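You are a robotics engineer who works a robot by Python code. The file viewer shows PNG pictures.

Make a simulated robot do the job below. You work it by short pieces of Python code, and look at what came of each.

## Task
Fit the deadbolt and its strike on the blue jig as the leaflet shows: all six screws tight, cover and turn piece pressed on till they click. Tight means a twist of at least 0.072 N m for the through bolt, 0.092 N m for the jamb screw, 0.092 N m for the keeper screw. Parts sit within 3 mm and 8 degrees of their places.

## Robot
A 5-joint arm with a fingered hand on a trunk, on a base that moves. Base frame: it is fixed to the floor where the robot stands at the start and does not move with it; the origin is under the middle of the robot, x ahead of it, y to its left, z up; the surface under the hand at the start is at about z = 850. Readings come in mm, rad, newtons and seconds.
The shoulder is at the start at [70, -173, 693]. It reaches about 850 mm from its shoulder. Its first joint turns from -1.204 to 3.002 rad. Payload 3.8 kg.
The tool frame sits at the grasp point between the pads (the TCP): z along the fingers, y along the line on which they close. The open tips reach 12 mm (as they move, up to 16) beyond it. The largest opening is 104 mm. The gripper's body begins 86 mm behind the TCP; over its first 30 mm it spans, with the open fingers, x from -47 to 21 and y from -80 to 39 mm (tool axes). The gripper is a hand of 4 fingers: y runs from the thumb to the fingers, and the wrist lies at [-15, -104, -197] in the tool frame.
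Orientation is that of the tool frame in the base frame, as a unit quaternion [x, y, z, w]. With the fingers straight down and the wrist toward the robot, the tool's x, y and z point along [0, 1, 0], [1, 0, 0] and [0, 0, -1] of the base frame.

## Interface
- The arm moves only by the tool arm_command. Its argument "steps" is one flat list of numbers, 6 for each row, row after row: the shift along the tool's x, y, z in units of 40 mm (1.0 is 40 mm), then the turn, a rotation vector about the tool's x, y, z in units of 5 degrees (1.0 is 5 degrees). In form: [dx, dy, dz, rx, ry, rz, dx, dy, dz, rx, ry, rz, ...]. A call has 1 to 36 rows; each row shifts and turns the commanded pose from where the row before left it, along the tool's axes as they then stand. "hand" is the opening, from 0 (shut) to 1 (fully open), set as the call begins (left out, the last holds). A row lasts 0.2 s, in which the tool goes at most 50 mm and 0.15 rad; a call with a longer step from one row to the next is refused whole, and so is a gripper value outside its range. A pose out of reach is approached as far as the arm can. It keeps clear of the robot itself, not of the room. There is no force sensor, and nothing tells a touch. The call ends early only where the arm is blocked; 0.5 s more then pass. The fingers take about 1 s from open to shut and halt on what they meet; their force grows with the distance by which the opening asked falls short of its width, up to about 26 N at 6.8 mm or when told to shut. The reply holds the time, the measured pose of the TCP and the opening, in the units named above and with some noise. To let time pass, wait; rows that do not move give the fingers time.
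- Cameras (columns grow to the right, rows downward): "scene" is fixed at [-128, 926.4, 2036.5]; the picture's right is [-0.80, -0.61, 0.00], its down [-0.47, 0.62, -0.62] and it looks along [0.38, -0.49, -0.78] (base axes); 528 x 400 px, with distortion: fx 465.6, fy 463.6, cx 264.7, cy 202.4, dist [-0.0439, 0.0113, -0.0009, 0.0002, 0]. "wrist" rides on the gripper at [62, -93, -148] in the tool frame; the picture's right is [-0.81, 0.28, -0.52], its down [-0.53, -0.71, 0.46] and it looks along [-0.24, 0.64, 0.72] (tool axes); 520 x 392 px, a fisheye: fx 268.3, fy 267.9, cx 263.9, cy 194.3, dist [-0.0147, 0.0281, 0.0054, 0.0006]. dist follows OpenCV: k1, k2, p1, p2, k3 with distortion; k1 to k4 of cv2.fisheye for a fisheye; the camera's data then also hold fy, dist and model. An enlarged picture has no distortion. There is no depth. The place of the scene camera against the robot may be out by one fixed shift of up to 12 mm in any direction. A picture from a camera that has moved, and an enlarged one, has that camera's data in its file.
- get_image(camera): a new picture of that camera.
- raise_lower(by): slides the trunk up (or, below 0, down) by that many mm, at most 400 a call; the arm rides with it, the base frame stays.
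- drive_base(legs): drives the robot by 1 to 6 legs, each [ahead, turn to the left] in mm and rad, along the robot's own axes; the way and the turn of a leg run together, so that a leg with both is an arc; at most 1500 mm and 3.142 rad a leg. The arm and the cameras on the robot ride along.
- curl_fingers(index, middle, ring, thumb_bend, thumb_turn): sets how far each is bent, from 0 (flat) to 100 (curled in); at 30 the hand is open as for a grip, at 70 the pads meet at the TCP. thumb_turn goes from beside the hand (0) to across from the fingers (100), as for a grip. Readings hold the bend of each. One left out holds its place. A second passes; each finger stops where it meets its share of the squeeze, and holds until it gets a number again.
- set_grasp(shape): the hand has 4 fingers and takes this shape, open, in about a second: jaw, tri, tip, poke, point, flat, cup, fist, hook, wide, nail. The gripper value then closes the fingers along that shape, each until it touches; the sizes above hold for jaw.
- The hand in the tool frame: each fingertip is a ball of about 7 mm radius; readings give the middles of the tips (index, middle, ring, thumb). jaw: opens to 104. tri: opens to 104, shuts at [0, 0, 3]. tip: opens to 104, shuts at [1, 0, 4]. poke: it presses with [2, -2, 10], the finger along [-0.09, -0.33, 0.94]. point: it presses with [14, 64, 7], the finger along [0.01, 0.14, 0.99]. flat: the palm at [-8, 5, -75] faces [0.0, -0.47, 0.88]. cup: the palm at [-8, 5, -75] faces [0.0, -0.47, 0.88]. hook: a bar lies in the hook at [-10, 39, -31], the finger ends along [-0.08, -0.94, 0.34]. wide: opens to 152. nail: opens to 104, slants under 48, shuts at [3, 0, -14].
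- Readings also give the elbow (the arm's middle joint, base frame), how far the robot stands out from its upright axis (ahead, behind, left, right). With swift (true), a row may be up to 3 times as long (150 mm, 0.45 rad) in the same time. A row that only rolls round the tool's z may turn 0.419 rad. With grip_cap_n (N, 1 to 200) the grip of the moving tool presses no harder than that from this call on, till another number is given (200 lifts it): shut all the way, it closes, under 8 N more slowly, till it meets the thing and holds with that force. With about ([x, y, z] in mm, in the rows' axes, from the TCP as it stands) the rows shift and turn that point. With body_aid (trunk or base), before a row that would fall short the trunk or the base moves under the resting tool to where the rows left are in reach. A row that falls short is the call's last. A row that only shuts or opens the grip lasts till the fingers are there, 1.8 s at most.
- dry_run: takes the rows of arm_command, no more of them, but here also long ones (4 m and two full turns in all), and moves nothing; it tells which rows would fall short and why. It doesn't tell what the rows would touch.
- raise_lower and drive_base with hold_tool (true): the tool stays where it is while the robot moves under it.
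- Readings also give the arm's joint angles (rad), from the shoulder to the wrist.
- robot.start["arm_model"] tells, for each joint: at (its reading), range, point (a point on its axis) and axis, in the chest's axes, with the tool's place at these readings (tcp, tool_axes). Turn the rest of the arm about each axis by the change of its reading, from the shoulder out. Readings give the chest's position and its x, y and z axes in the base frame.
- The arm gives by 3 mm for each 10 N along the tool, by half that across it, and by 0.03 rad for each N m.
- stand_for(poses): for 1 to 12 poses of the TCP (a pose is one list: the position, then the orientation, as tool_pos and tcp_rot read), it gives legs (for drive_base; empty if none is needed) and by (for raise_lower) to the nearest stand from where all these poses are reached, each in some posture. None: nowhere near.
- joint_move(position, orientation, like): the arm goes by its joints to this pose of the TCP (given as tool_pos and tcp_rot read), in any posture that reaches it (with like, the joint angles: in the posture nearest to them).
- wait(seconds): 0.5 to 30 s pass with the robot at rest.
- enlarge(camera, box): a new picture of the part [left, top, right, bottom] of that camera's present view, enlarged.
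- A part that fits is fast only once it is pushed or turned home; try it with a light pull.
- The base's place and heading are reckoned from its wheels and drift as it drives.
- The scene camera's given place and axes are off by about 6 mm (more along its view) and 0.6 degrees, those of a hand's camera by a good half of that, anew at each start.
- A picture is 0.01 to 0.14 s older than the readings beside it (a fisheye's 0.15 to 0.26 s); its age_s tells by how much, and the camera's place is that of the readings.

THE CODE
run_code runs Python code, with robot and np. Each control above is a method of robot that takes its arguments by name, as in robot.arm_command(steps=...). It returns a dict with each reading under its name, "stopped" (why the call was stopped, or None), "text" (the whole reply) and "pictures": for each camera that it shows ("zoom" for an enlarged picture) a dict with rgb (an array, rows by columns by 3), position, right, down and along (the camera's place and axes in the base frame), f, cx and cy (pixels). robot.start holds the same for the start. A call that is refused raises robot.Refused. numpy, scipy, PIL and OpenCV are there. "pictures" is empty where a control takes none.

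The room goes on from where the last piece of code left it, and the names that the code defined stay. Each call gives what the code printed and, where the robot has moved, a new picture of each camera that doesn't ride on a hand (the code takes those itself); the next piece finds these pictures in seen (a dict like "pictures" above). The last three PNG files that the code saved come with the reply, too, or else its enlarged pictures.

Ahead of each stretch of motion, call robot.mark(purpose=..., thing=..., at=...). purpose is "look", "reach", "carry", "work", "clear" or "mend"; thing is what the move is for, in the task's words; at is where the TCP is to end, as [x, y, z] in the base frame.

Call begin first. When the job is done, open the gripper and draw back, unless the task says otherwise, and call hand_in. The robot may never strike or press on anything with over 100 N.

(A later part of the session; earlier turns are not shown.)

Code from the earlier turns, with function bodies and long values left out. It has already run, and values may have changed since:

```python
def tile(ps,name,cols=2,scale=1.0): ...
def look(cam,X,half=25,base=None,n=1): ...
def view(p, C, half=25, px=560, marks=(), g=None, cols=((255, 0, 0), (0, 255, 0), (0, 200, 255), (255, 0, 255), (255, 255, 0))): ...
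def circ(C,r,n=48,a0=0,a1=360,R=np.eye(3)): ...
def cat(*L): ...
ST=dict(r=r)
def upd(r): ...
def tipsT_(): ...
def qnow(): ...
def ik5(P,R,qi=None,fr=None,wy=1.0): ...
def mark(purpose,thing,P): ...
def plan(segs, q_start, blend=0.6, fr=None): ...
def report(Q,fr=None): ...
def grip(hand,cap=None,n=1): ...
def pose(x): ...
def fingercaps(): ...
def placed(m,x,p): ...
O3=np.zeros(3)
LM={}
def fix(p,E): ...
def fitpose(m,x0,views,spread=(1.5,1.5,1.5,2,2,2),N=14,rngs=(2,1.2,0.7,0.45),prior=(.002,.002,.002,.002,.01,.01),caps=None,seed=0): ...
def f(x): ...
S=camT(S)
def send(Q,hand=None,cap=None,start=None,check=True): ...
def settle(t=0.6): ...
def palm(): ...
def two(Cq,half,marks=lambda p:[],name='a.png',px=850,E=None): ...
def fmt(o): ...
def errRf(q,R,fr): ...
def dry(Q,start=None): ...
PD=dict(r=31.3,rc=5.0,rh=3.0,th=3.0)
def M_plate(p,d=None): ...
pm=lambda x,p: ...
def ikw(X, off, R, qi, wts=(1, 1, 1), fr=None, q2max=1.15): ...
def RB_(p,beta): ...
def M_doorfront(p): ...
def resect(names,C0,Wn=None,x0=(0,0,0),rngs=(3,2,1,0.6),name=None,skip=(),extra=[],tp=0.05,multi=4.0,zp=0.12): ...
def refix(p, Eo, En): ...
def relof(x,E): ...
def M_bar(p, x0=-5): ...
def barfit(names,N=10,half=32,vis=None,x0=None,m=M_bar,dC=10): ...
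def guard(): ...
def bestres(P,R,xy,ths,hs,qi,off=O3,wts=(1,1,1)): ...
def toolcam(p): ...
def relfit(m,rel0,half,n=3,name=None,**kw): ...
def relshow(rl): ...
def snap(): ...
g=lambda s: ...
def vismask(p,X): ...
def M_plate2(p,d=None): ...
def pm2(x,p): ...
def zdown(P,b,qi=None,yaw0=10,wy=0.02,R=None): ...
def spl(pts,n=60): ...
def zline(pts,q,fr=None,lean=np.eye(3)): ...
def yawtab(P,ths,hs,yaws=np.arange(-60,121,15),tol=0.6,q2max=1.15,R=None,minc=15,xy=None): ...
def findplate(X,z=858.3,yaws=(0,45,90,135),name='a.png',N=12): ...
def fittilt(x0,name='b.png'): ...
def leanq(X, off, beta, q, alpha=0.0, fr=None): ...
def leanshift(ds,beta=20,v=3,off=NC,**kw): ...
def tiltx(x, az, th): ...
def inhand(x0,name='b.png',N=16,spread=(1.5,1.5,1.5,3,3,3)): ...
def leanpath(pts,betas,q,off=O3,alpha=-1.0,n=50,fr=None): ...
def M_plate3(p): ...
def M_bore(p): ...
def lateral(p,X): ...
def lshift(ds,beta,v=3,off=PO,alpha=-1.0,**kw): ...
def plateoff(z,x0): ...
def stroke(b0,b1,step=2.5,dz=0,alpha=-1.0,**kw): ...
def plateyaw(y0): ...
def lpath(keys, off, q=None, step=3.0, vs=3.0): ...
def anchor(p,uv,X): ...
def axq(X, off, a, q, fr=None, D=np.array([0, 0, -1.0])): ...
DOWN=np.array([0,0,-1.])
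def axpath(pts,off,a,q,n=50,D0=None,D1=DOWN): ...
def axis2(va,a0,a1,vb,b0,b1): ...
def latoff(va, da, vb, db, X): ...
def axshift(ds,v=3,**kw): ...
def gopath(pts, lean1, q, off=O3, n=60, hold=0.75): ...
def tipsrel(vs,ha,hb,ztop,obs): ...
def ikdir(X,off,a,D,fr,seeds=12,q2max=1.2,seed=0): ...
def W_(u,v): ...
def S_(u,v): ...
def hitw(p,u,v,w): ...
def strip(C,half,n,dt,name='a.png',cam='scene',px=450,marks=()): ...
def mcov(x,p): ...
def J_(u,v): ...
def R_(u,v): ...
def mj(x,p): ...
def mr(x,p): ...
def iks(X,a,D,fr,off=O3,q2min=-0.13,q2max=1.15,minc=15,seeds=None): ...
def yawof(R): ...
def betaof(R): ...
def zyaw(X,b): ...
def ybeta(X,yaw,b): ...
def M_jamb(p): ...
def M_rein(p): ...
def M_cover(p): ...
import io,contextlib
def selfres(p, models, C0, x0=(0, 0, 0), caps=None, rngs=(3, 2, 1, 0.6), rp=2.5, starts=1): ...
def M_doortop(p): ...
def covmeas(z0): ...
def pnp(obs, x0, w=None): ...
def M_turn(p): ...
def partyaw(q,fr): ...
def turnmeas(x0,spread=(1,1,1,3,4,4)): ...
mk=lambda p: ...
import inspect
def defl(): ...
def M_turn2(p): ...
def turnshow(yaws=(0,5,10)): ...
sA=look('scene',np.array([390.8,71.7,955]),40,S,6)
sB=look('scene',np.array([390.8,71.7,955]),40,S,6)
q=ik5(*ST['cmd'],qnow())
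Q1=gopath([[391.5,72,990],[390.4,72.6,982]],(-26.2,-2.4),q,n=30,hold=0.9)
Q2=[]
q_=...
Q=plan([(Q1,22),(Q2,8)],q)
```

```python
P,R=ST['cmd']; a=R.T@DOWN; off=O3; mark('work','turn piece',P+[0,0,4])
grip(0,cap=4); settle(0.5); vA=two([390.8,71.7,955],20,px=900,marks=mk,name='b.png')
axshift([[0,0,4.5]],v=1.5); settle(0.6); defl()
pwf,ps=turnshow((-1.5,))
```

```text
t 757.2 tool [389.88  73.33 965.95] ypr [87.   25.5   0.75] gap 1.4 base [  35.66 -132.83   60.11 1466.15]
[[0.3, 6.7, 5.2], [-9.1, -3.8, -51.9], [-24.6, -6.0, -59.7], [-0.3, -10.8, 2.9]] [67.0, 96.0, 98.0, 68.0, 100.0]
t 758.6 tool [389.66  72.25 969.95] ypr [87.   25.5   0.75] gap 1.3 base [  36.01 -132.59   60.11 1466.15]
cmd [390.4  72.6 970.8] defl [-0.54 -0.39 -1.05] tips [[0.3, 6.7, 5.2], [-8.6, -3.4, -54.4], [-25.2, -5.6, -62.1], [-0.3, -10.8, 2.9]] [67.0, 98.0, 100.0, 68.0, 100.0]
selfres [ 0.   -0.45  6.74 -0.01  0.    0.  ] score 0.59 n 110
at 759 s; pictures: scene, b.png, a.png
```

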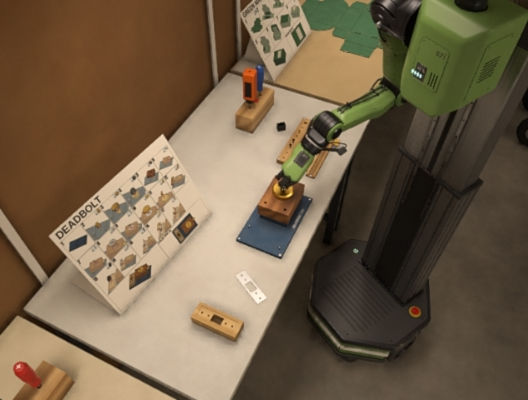

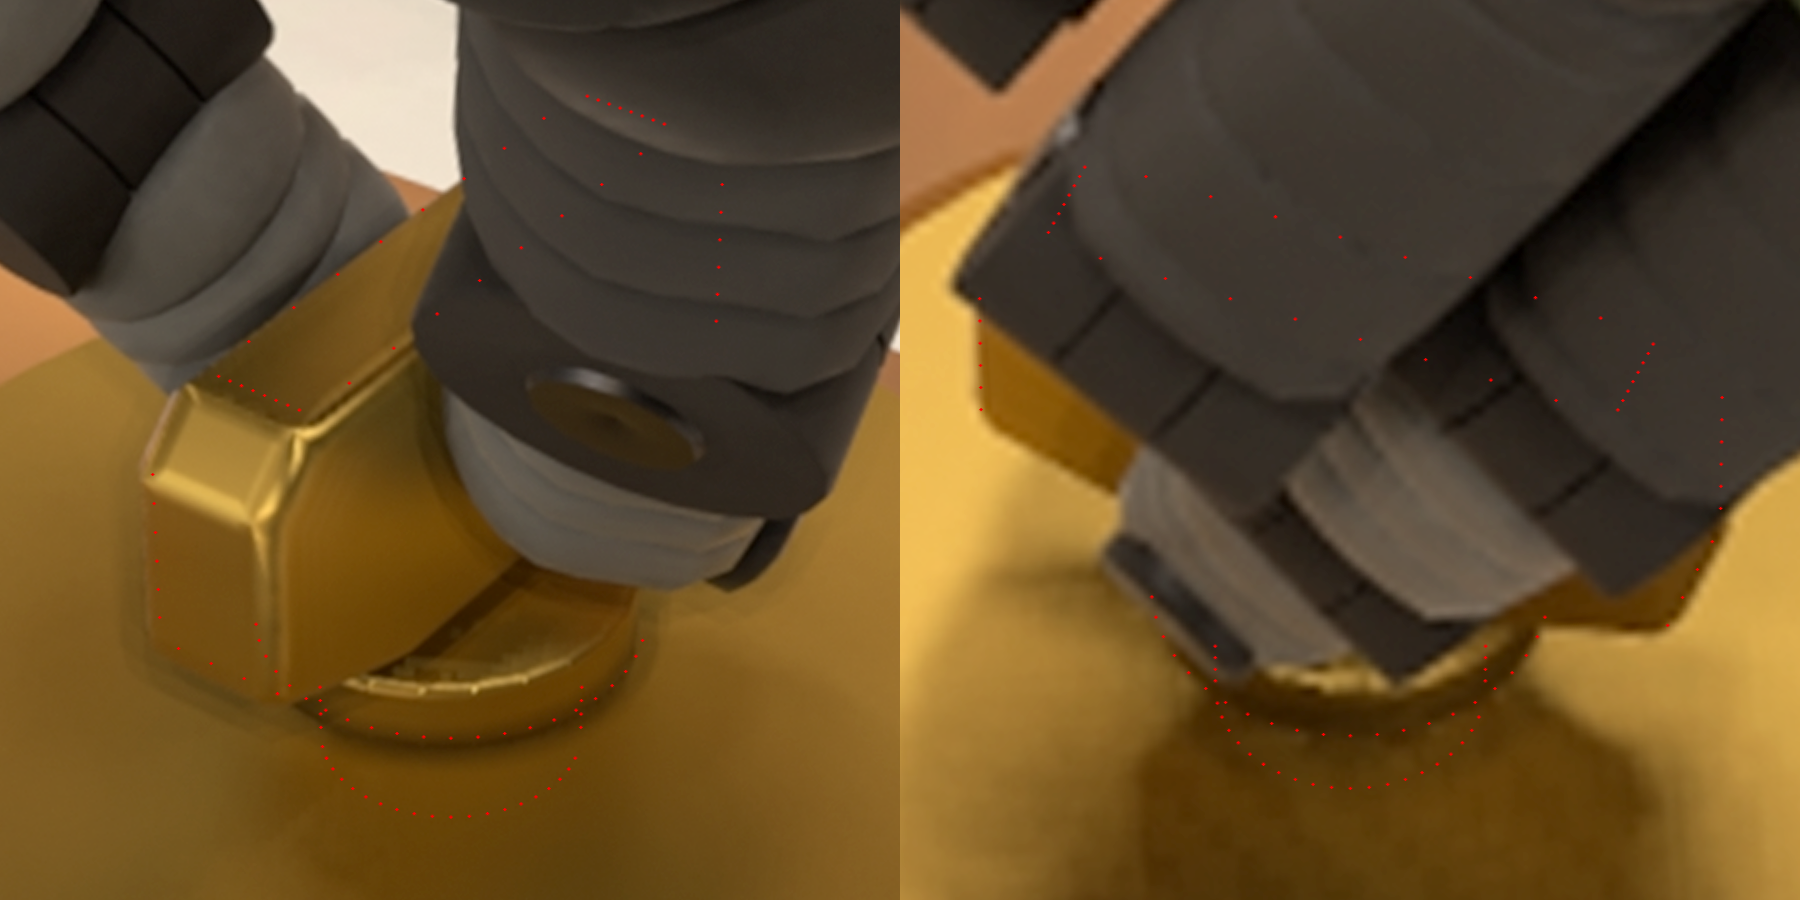

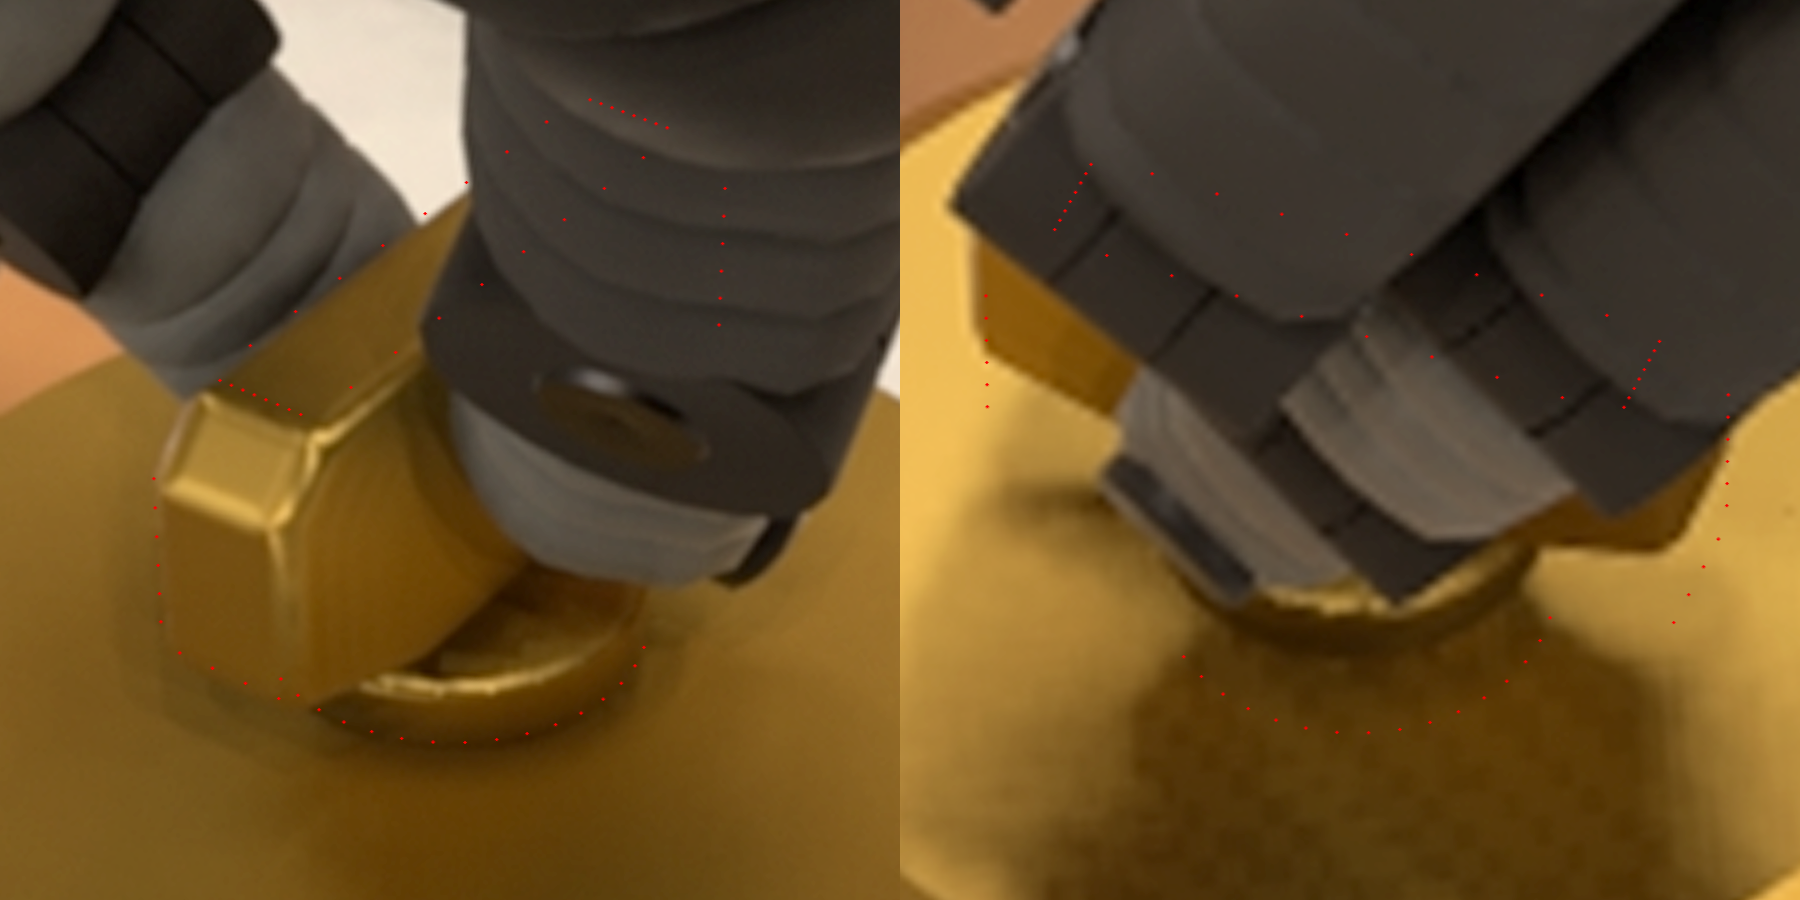

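```python
sC=look('scene',np.array([390.8,71.7,935]),90,S,6); wC=look('wrist',np.array([390.8,71.7,935]),80,None,3)
mm=lambda p:[LM['door']['m'](p)[0],LM['cov2']['m'](p)[0],circ([390.85,71.9,930.8],33)[0]]
tile([view(p,[390.8,71.7,930],75,950,marks=mm(p)) for p in (wC,sC)],'a.png',2)
```

```text
at 759 s; pictures: a.png
```

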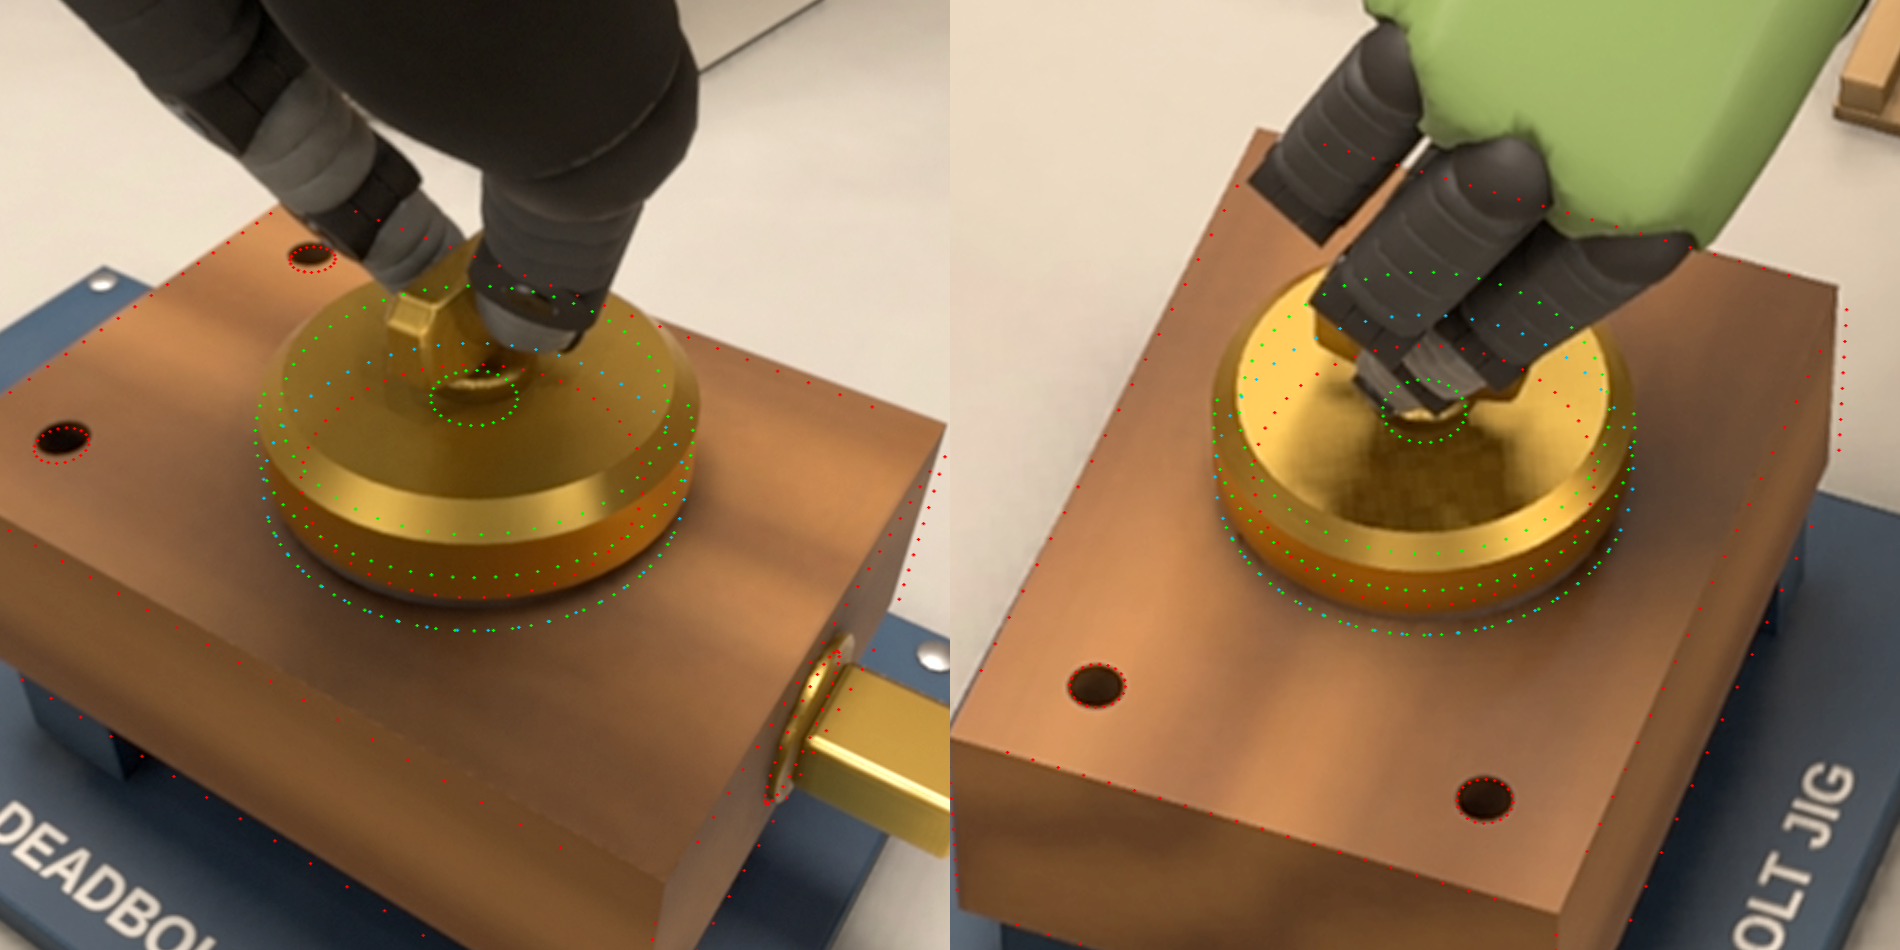

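```python
P,R=ST['cmd']; mark('mend','cover',P+[0,0,15])
axshift([[0,0,15]],v=3); settle(0.6); defl()
sC=look('scene',np.array([390.8,71.7,940]),60,S,6); wC=look('wrist',np.array([390.8,71.7,935]),90,None,3)
tile([view(p,[390.8,71.7,940],48,950) for p in (wC,sC)],'a.png',2)
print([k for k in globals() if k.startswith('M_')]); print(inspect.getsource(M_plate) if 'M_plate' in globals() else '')
```

```text
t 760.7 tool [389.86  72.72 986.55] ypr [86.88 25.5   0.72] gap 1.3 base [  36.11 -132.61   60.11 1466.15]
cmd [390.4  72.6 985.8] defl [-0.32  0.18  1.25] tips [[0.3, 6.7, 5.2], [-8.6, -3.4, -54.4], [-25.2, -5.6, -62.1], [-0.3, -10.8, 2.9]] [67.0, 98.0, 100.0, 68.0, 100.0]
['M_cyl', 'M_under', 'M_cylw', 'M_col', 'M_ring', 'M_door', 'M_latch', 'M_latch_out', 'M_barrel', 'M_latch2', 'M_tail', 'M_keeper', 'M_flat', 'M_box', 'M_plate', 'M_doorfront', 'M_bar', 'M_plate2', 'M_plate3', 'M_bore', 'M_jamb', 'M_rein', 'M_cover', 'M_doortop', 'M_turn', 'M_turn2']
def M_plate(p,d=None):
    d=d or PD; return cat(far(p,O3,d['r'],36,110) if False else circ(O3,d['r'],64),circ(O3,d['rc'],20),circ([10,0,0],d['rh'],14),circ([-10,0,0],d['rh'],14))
at 761 s; pictures: scene, a.png
```

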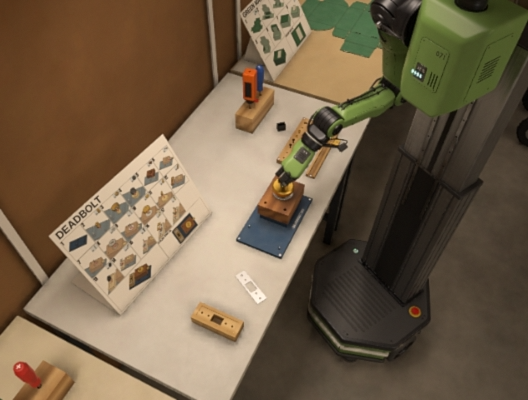

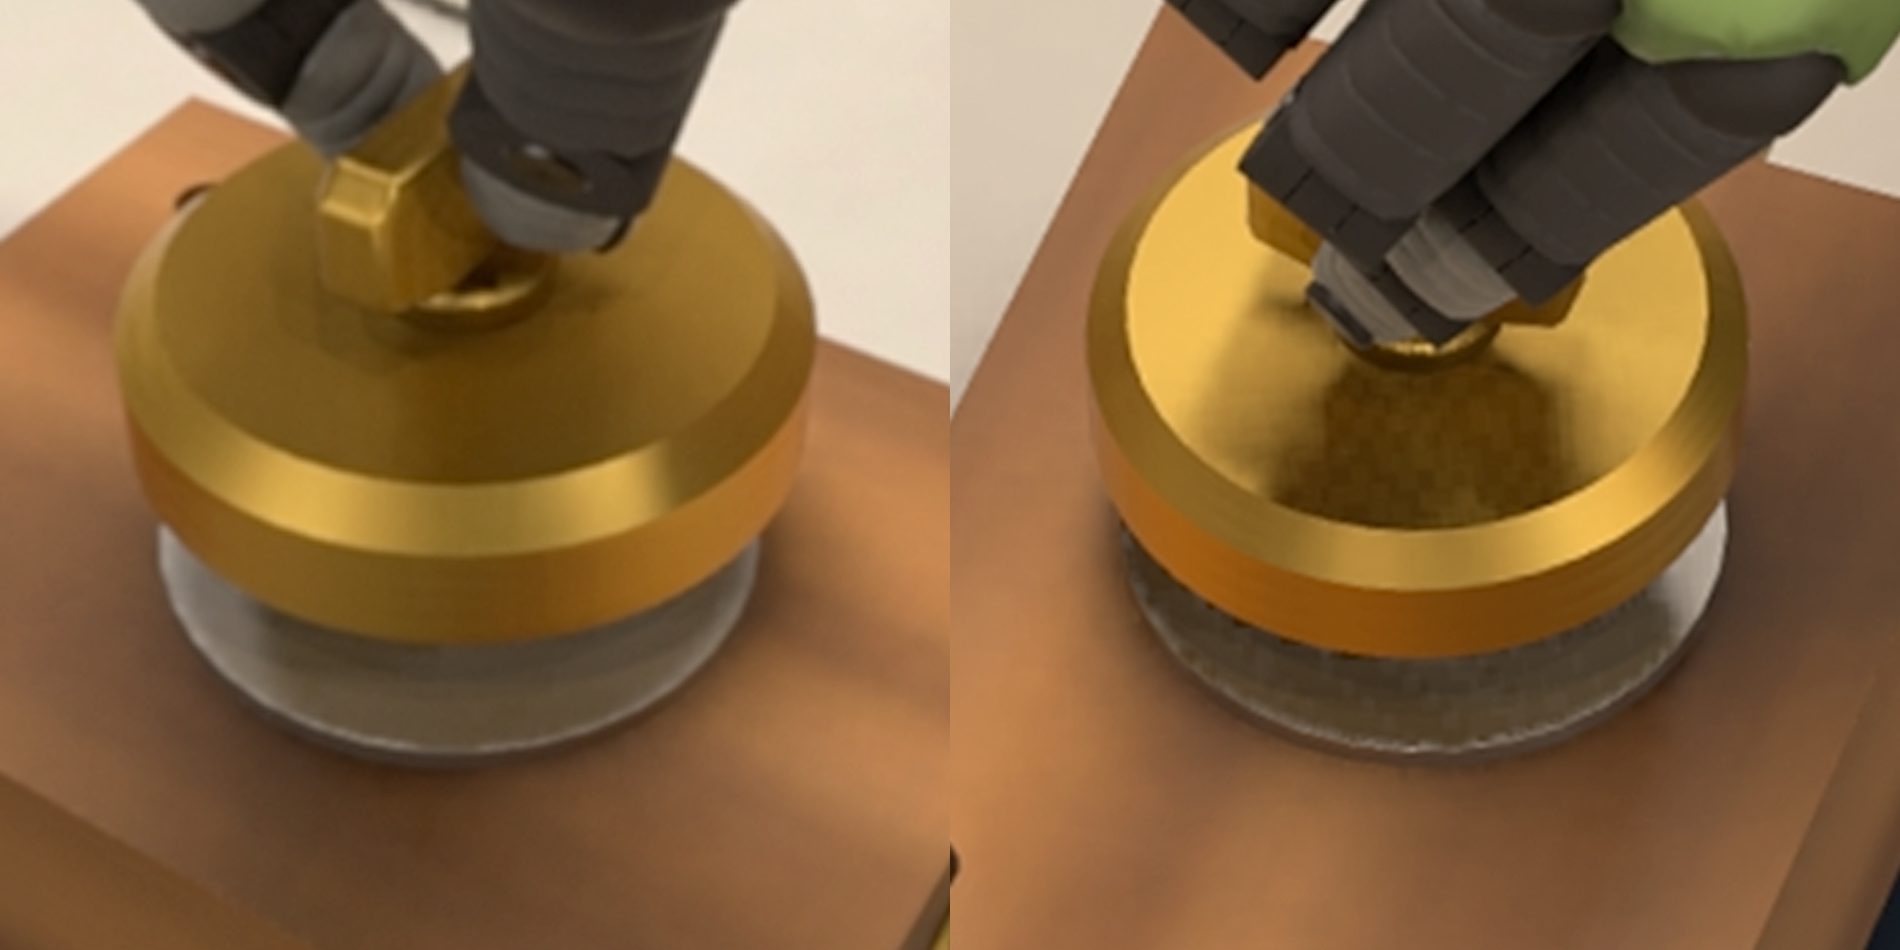

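```python
print(PD)
def M_prim(p):
    az=np.degrees(np.arctan2(p['position'][1],p['position'][0])); return cat(circ([0,0,0],PD['r'],40,az-85,az+85),circ([0,0,PD.get('t',2.5)],PD['r']-0.3,40,az-85,az+85))
def covplate(z0):
    pw=look('wrist',np.array([391,80,935.]),95,None,3); ps=look('scene',np.array([391,72,940.]),60,S,6)
    cc=[(np.array([391,72,z0+3.]),np.array([391,72,z0+5.]),34)]
    pwf,E=selfres(pw,[M_doortop],[391,72,935],ST['E'][1][:3],caps=fingercaps()+palm()[:1]+cc,starts=6)
    x=fitpose(M_cover,[391,72,z0,0,0.5,0.5],[pwf,ps],spread=(1,1,1,0,1,1),N=10,prior=(.002,.002,.002,50,.01,.01),caps=fingercaps()+palm()[:1])
    vs=[view(p,[391,72,940],45,950,marks=[ST['mod'](p)[0],placed(M_prim,[390.85,71.85,930.8,0,0,0],p)[0]]) for p in (pwf,ps)]; tile(vs,'a.png',2); return x,vs,pwf,ps
x,vs,pwf,ps=covplate(951)
```

```text
{'r': np.float64(30.906801878922813), 'rc': np.float64(4.845922105440934), 'rh': np.float64(2.636494156745039), 'th': 3.0}
selfres [ 0.47  1.46 -0.88 -0.04 -0.03  0.25] score 0.75 n 86
  score 0.654 [391.73  71.95 950.52   0.     0.07  -0.83]
  score 0.654 [391.72  71.84 950.59   0.    -0.08  -0.76]
  score 0.654 [391.76  71.82 950.53   0.    -0.07  -0.74]
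at 761 s; pictures: a.png
```

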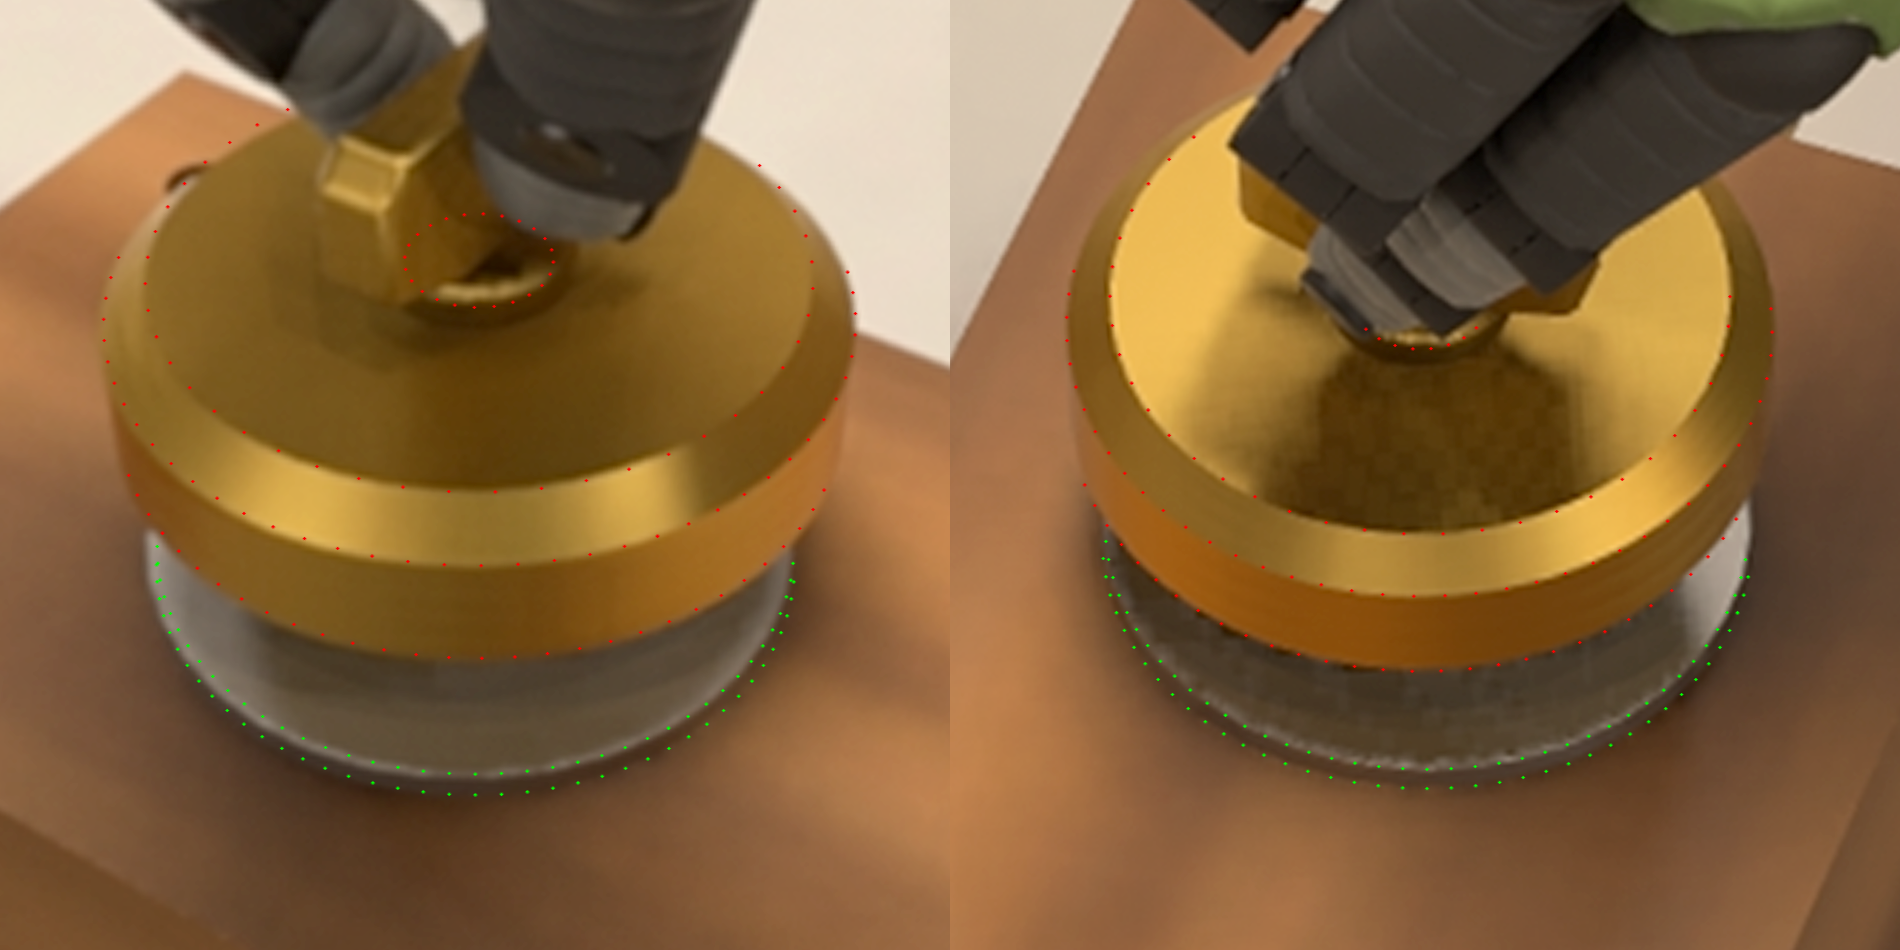

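```python
d=latoff(vs[0],11,vs[1],-6.5,np.array([390.8,71.7,940])); print(d)
P,R=ST['cmd']; C,Rp=pose(x); a=R.T@(Rp@DOWN); off=R.T@(C-P); q=ik5(P,R,qnow())
mark('mend','cover',P+[-d[0],-d[1],-19.8])
Q=np.array(axpath([C+[-d[0],-d[1],-12.5]],off,a,q,n=5)); send(Q); settle(0.6); defl()
x,vs,pwf,ps=covplate(938)
```

```text
[ 0.908 -0.647]
t 762.7 tool [390.41  73.43 972.75] ypr [86.04 24.71  0.08] gap 0.9 base [  35.91 -132.57   60.11 1466.15]
cmd [390.01  73.3  973.31] defl [ 0.48  0.01 -0.56] tips [[0.3, 6.7, 5.2], [-9.1, -3.6, -55.0], [-25.2, -5.6, -62.1], [1.2, -11.0, 4.2]] [67.0, 98.0, 100.0, 68.0, 100.0]
selfres [ 0.01  0.73 -0.59 -0.02 -0.    0.15] score 0.77 n 98
  score 0.640 [390.85  71.74 937.43   0.     0.34   0.52]
  score 0.639 [390.85  71.66 937.41   0.     0.21   0.55]
  score 0.639 [390.83  71.77 937.47   0.     0.37   0.55]
at 763 s; pictures: scene, a.png
```

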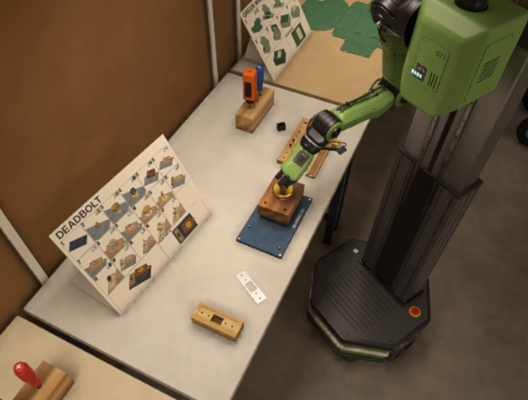

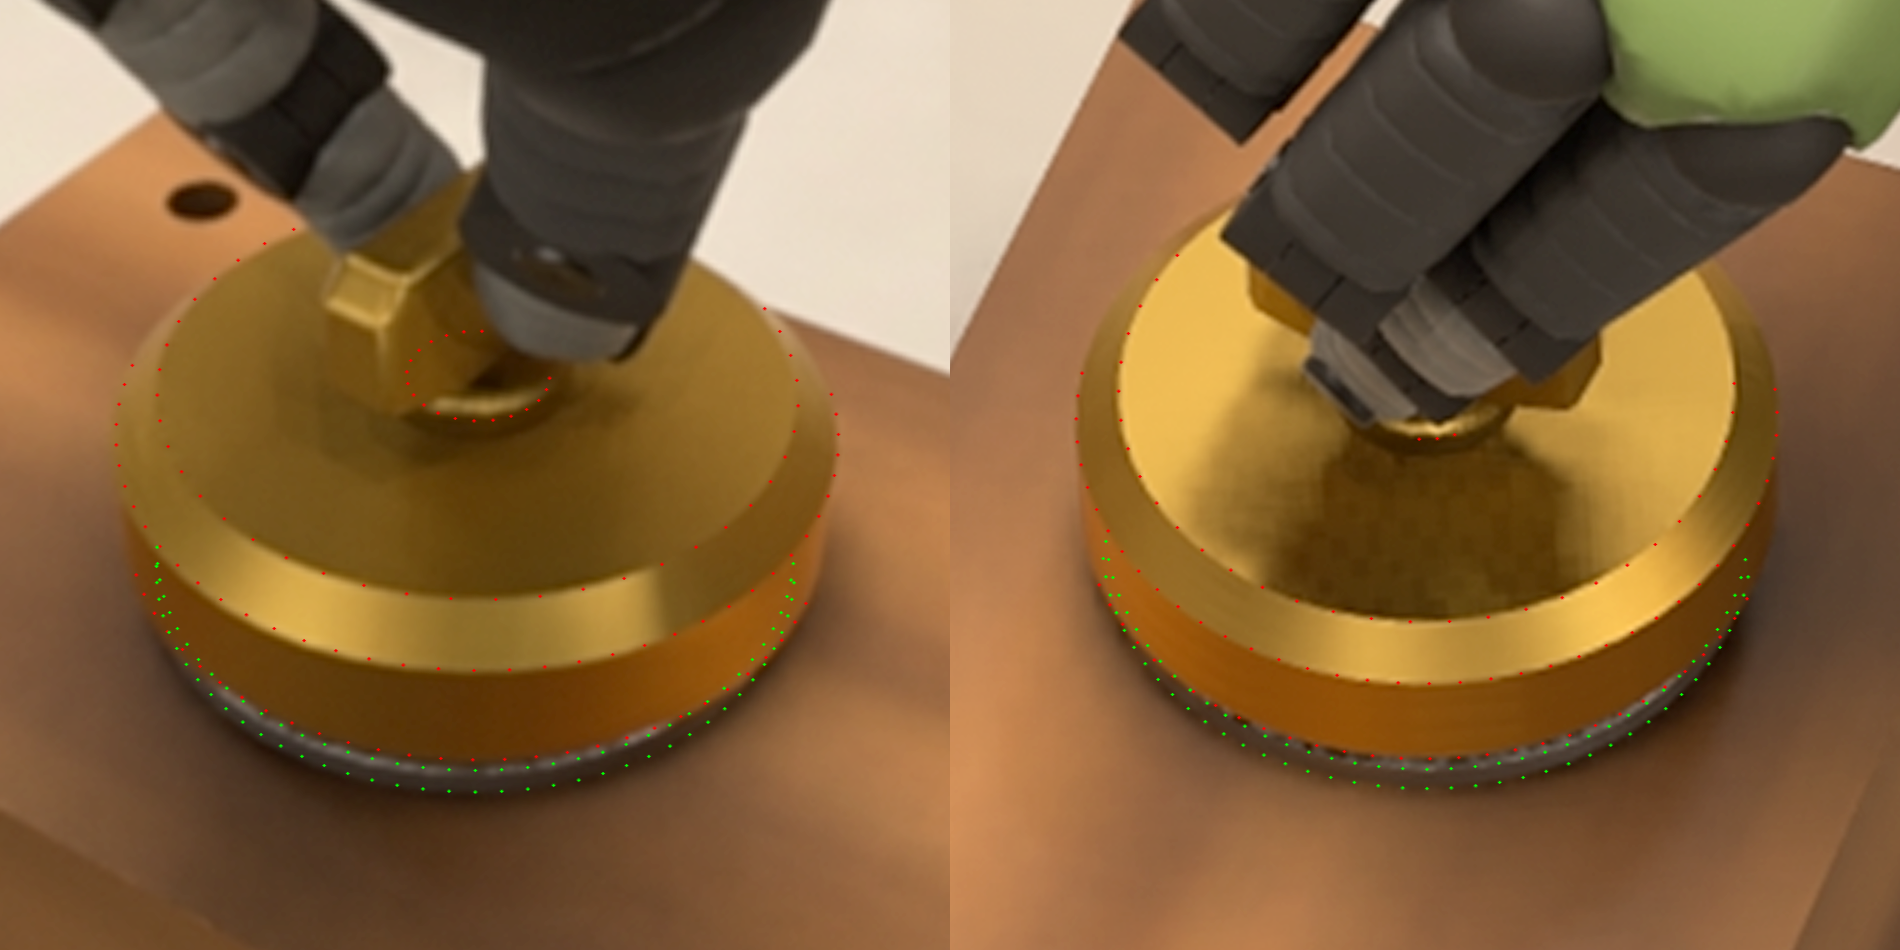

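```python
xc=x.copy()
pw=fix(look('wrist',np.array([391,72,962.]),45,None,3),(np.array([391,72,935.]),np.array([0.01,0.73,-0.59,0,0,0.15])))
xt=fitpose(M_turn2,[390.95,71.65,952.4,0,0.3,0.5],[pw,ps],spread=(0.3,0.3,0.3,4,1,1),N=20,prior=(.3,.3,.3,.002,.3,.3))
tile([view(p,[391,72,962],20,900,marks=[ST['mod'](p)[0]]) for p in (pw,ps)],'a.png',2)
```

```text
score 0.400 [391.01  71.43 952.02  -1.71  -1.26   0.32]
  score 0.398 [391.09  71.49 952.04  -1.66  -0.89   0.23]
  score 0.397 [390.96  71.51 952.05  -2.54  -0.7    0.34]
at 763 s; pictures: a.png
```

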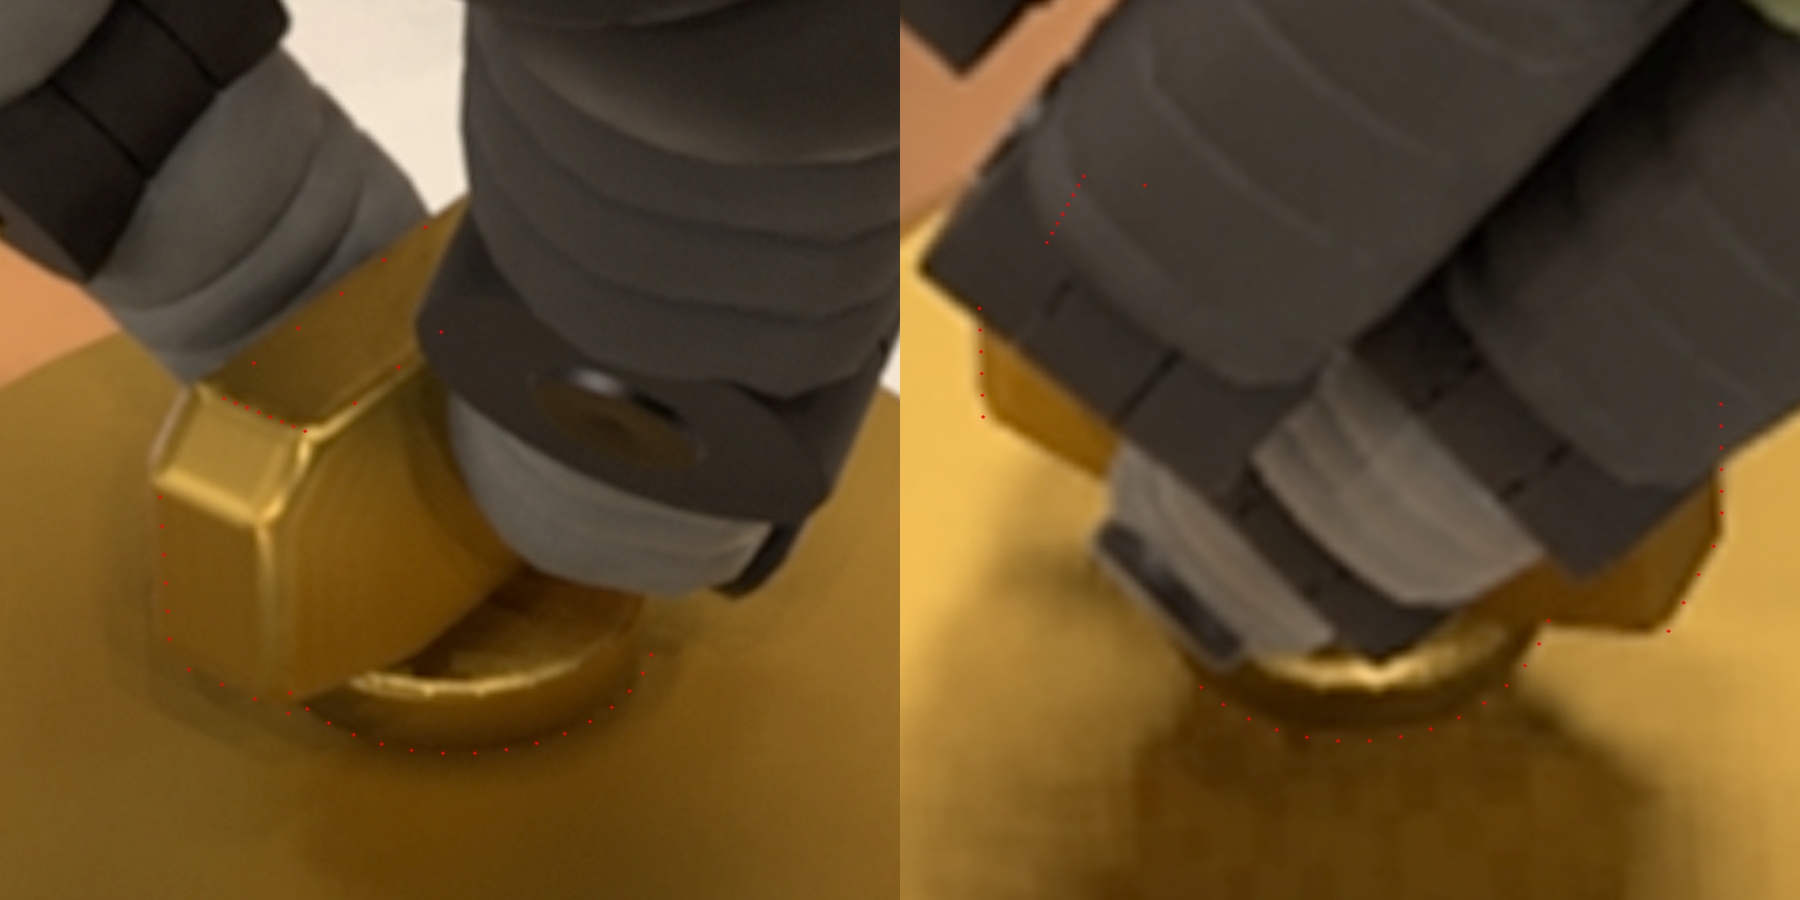

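```python
axshift([[0,0.1,-7.0]],v=1.5); settle(0.6); defl()
x,vs,pwf,ps=covplate(931)
```

```text
t 764.9 tool [390.51  73.92 966.85] ypr [85.92 24.49  0.09] gap 0.3 base [  35.66 -132.83   60.11 1466.15]
cmd [390.01  73.4  966.31] defl [0.48 0.42 0.34] tips [[0.3, 6.7, 5.2], [-9.1, -3.6, -55.0], [-25.2, -5.6, -62.1], [0.0, -10.3, 3.2]] [67.0, 98.0, 100.0, 69.0, 100.0]
selfres [ 0.31  0.42 -1.15 -0.03 -0.01  0.16] score 0.77 n 97
  score 0.571 [391.01  72.82 931.76   0.     0.39   0.24]
  score 0.571 [391.01  72.86 931.81   0.     0.43   0.18]
  score 0.571 [391.08  72.64 931.81   0.     0.05   0.01]
at 766 s; pictures: scene, a.png
```

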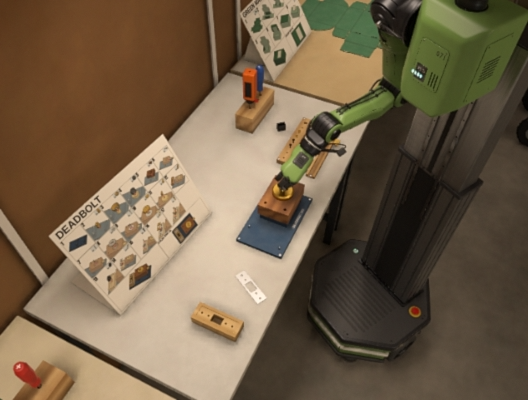

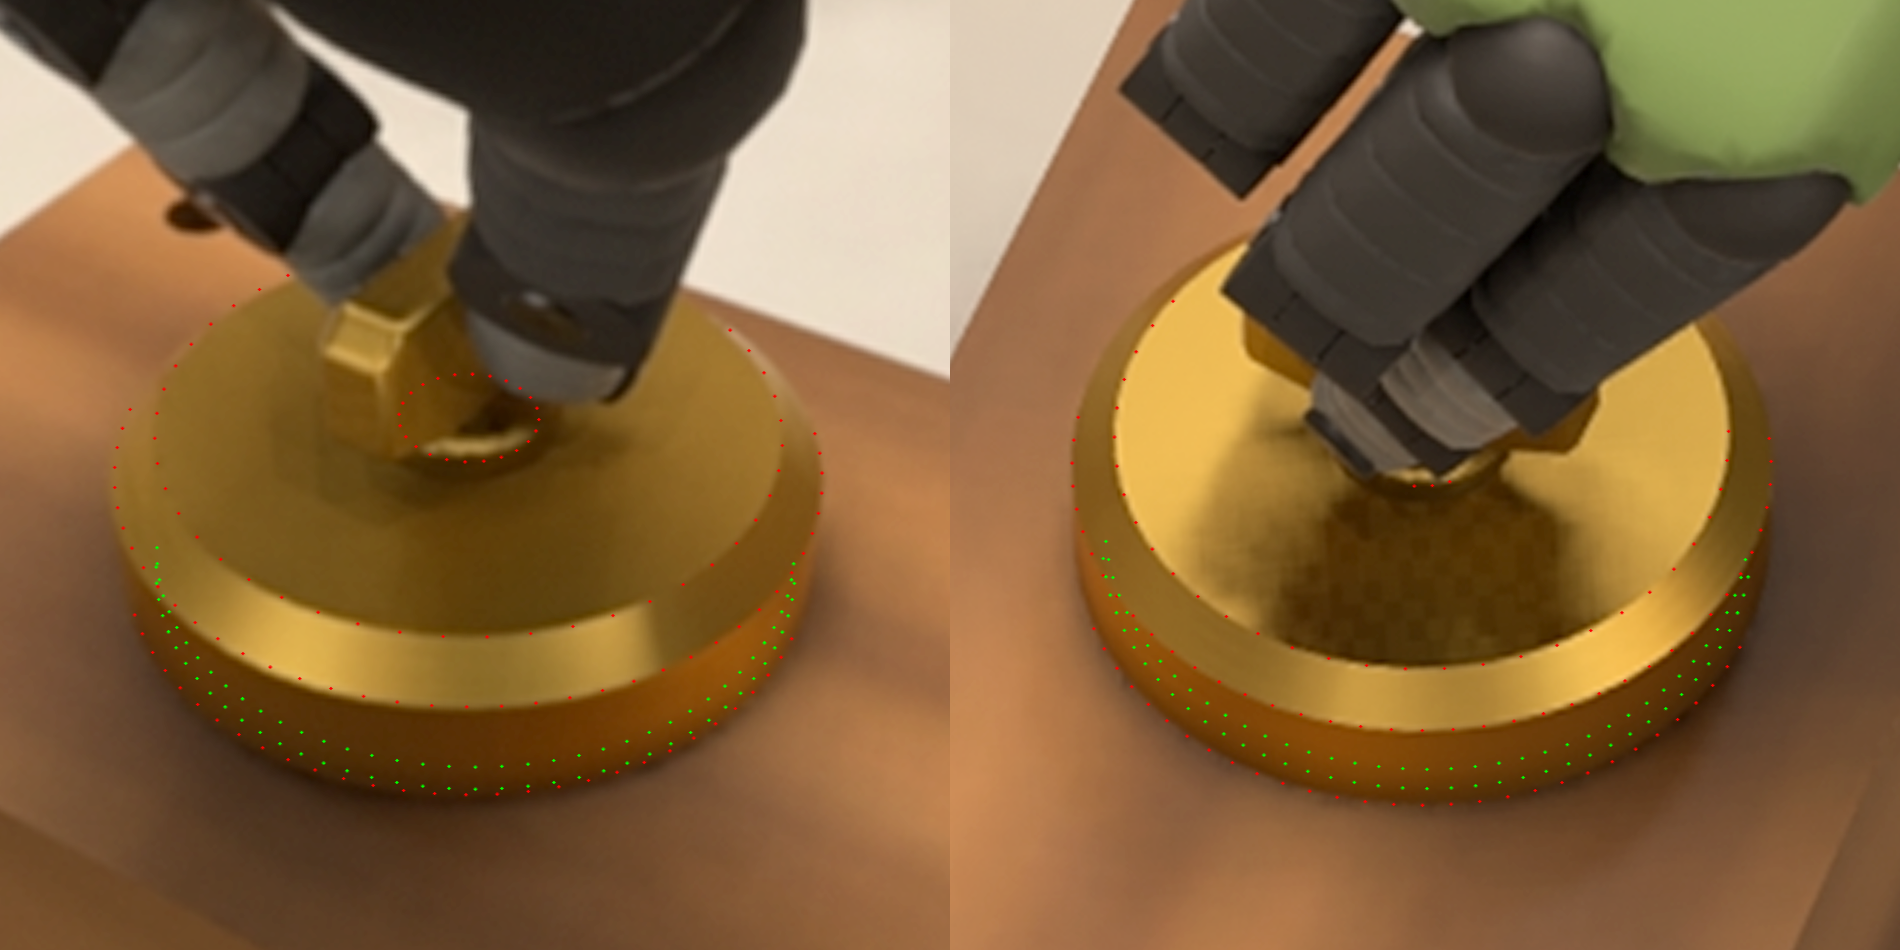

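```python
def covfit1(p,z=930.8):
    with contextlib.redirect_stdout(io.StringIO()):
        return fitpose(M_cover,[391,72,z,0,0,0],[p],spread=(1,1,0,0,0,0),N=6,prior=(.002,.002,50,50,50,50),caps=fingercaps()+palm()[:1])
print(covfit1(sA),covfit1(sB),covfit1(ps),covfit1(pwf))
pw=look('wrist',np.array([391,72,935.]),45,None,3)
tile([view(p,[375,55,933],18,900) for p in (pw,)]+[view(ps,[383,103,933],18,900)],'a.png',2)
```

```text
[390.84   71.801 930.8     0.     -0.     -0.   ] [390.855  71.805 930.8     0.     -0.     -0.   ] [391.456  71.818 930.8     0.     -0.     -0.   ] [391.565  73.151 930.8    -0.     -0.     -0.   ]
at 766 s; pictures: a.png
```

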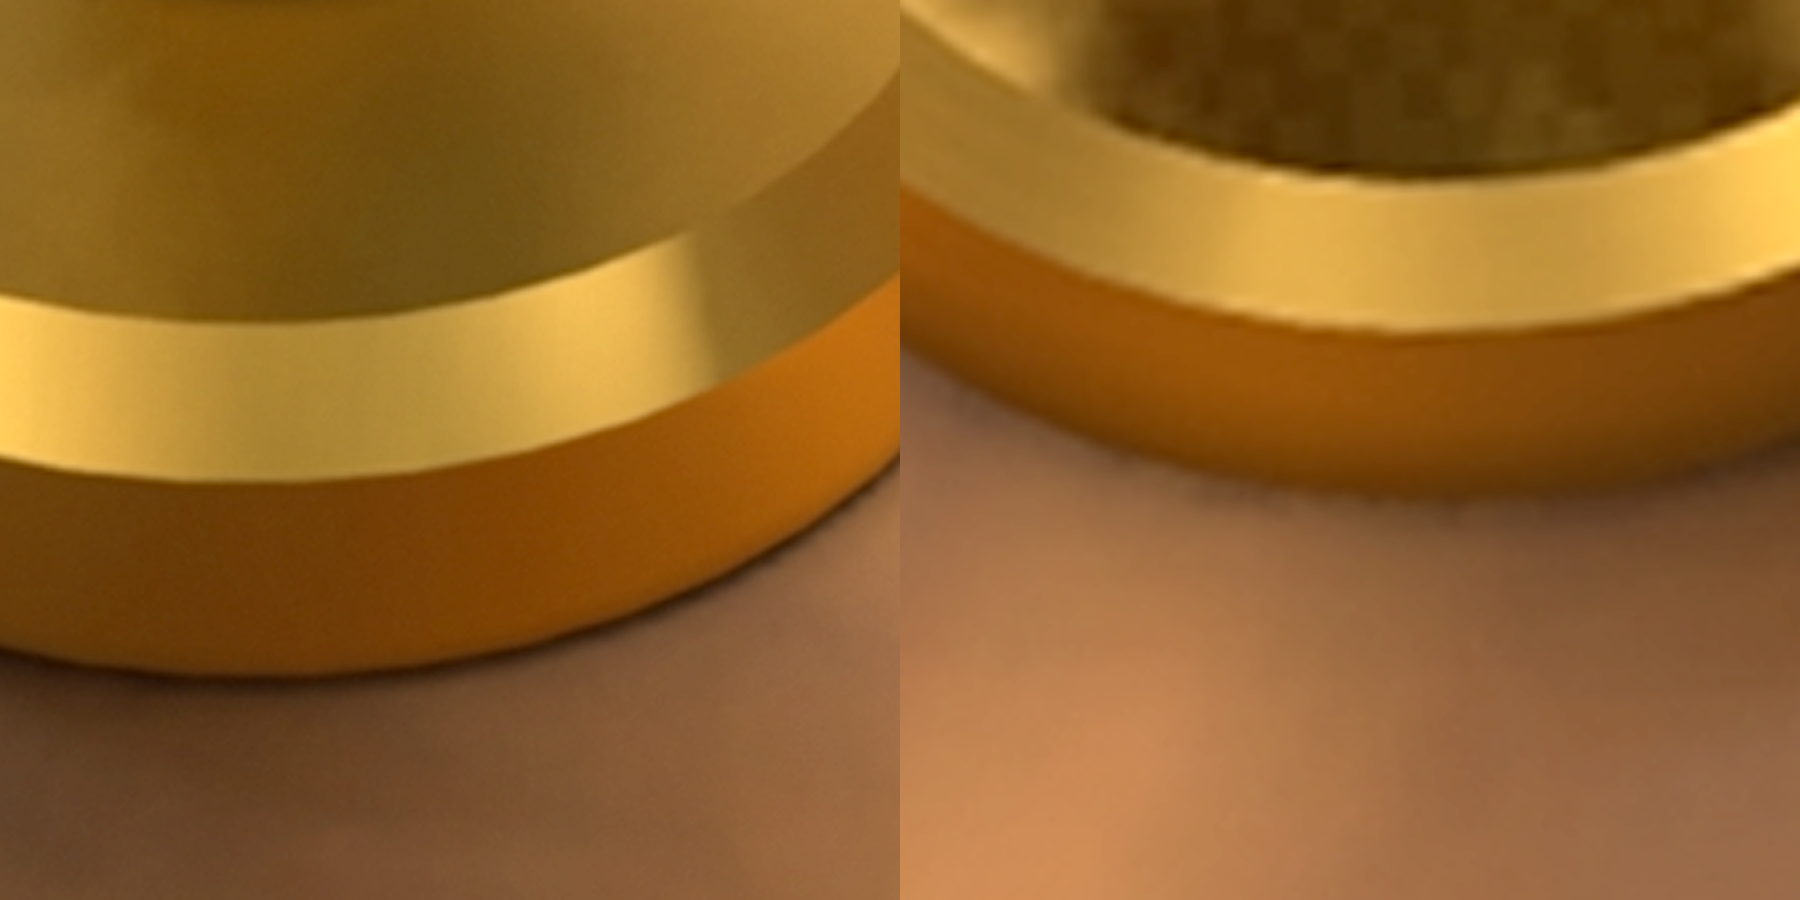

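```python
axshift([[-0.55,-0.3,-0.8]],v=1.0); settle(0.5)
ps=look('scene',np.array([391,72,940.]),60,S,6); print(covfit1(ps))
mark('work','cover',[391,72,958])
grip(30/104,cap=200); settle(0.4)
P,R=ST['cmd']; q=ik5(P,R,qnow())
Q1=gopath([[391.0,72.6,967],[391.8,72.4,963.5]],(-1,-2),q,n=30,hold=0.99)
Q=plan([(Q1,20)],q); report(Q); send(Q); settle(0.5); defl(); print(tipsT_())
vs=two([390.8,71.7,952],40,px=900)
```

```text
t 766.2 tool [388.6   73.59 966.85] ypr [86.04 24.49  0.11] gap 0.3 base [  35.77 -132.75   60.11 1466.15]
[390.978  71.596 930.8     0.      0.     -0.   ]
t 768.4 tool [389.58  73.39 964.45] ypr [86.04 24.49  0.11] gap 29.6 base [  35.99 -132.69   60.11 1466.15]
[[0.1, 22.6, 3.6], [-9.0, -2.8, -48.2], [-24.5, -7.1, -56.8], [-0.4, -22.8, 3.0]] [58.0, 94.0, 95.0, 60.0, 100.0]
Traceback (most recent call last):
  File "code459", line 4, in <module>
    grip(30/104,cap=200); settle(0.4)
                          ~~~~~~^^^^^
  File "code72", line 1, in settle
    def settle(t=0.6): upd(robot.wait(seconds=t))
                           ~~~~~~~~~~^^^^^^^^^^^
Refused: 0.4 is not a number from 0.5 to 30
at 768 s; pictures: scene, 5411_zoom.png, 5412_zoom.png, 5413_zoom.png
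```

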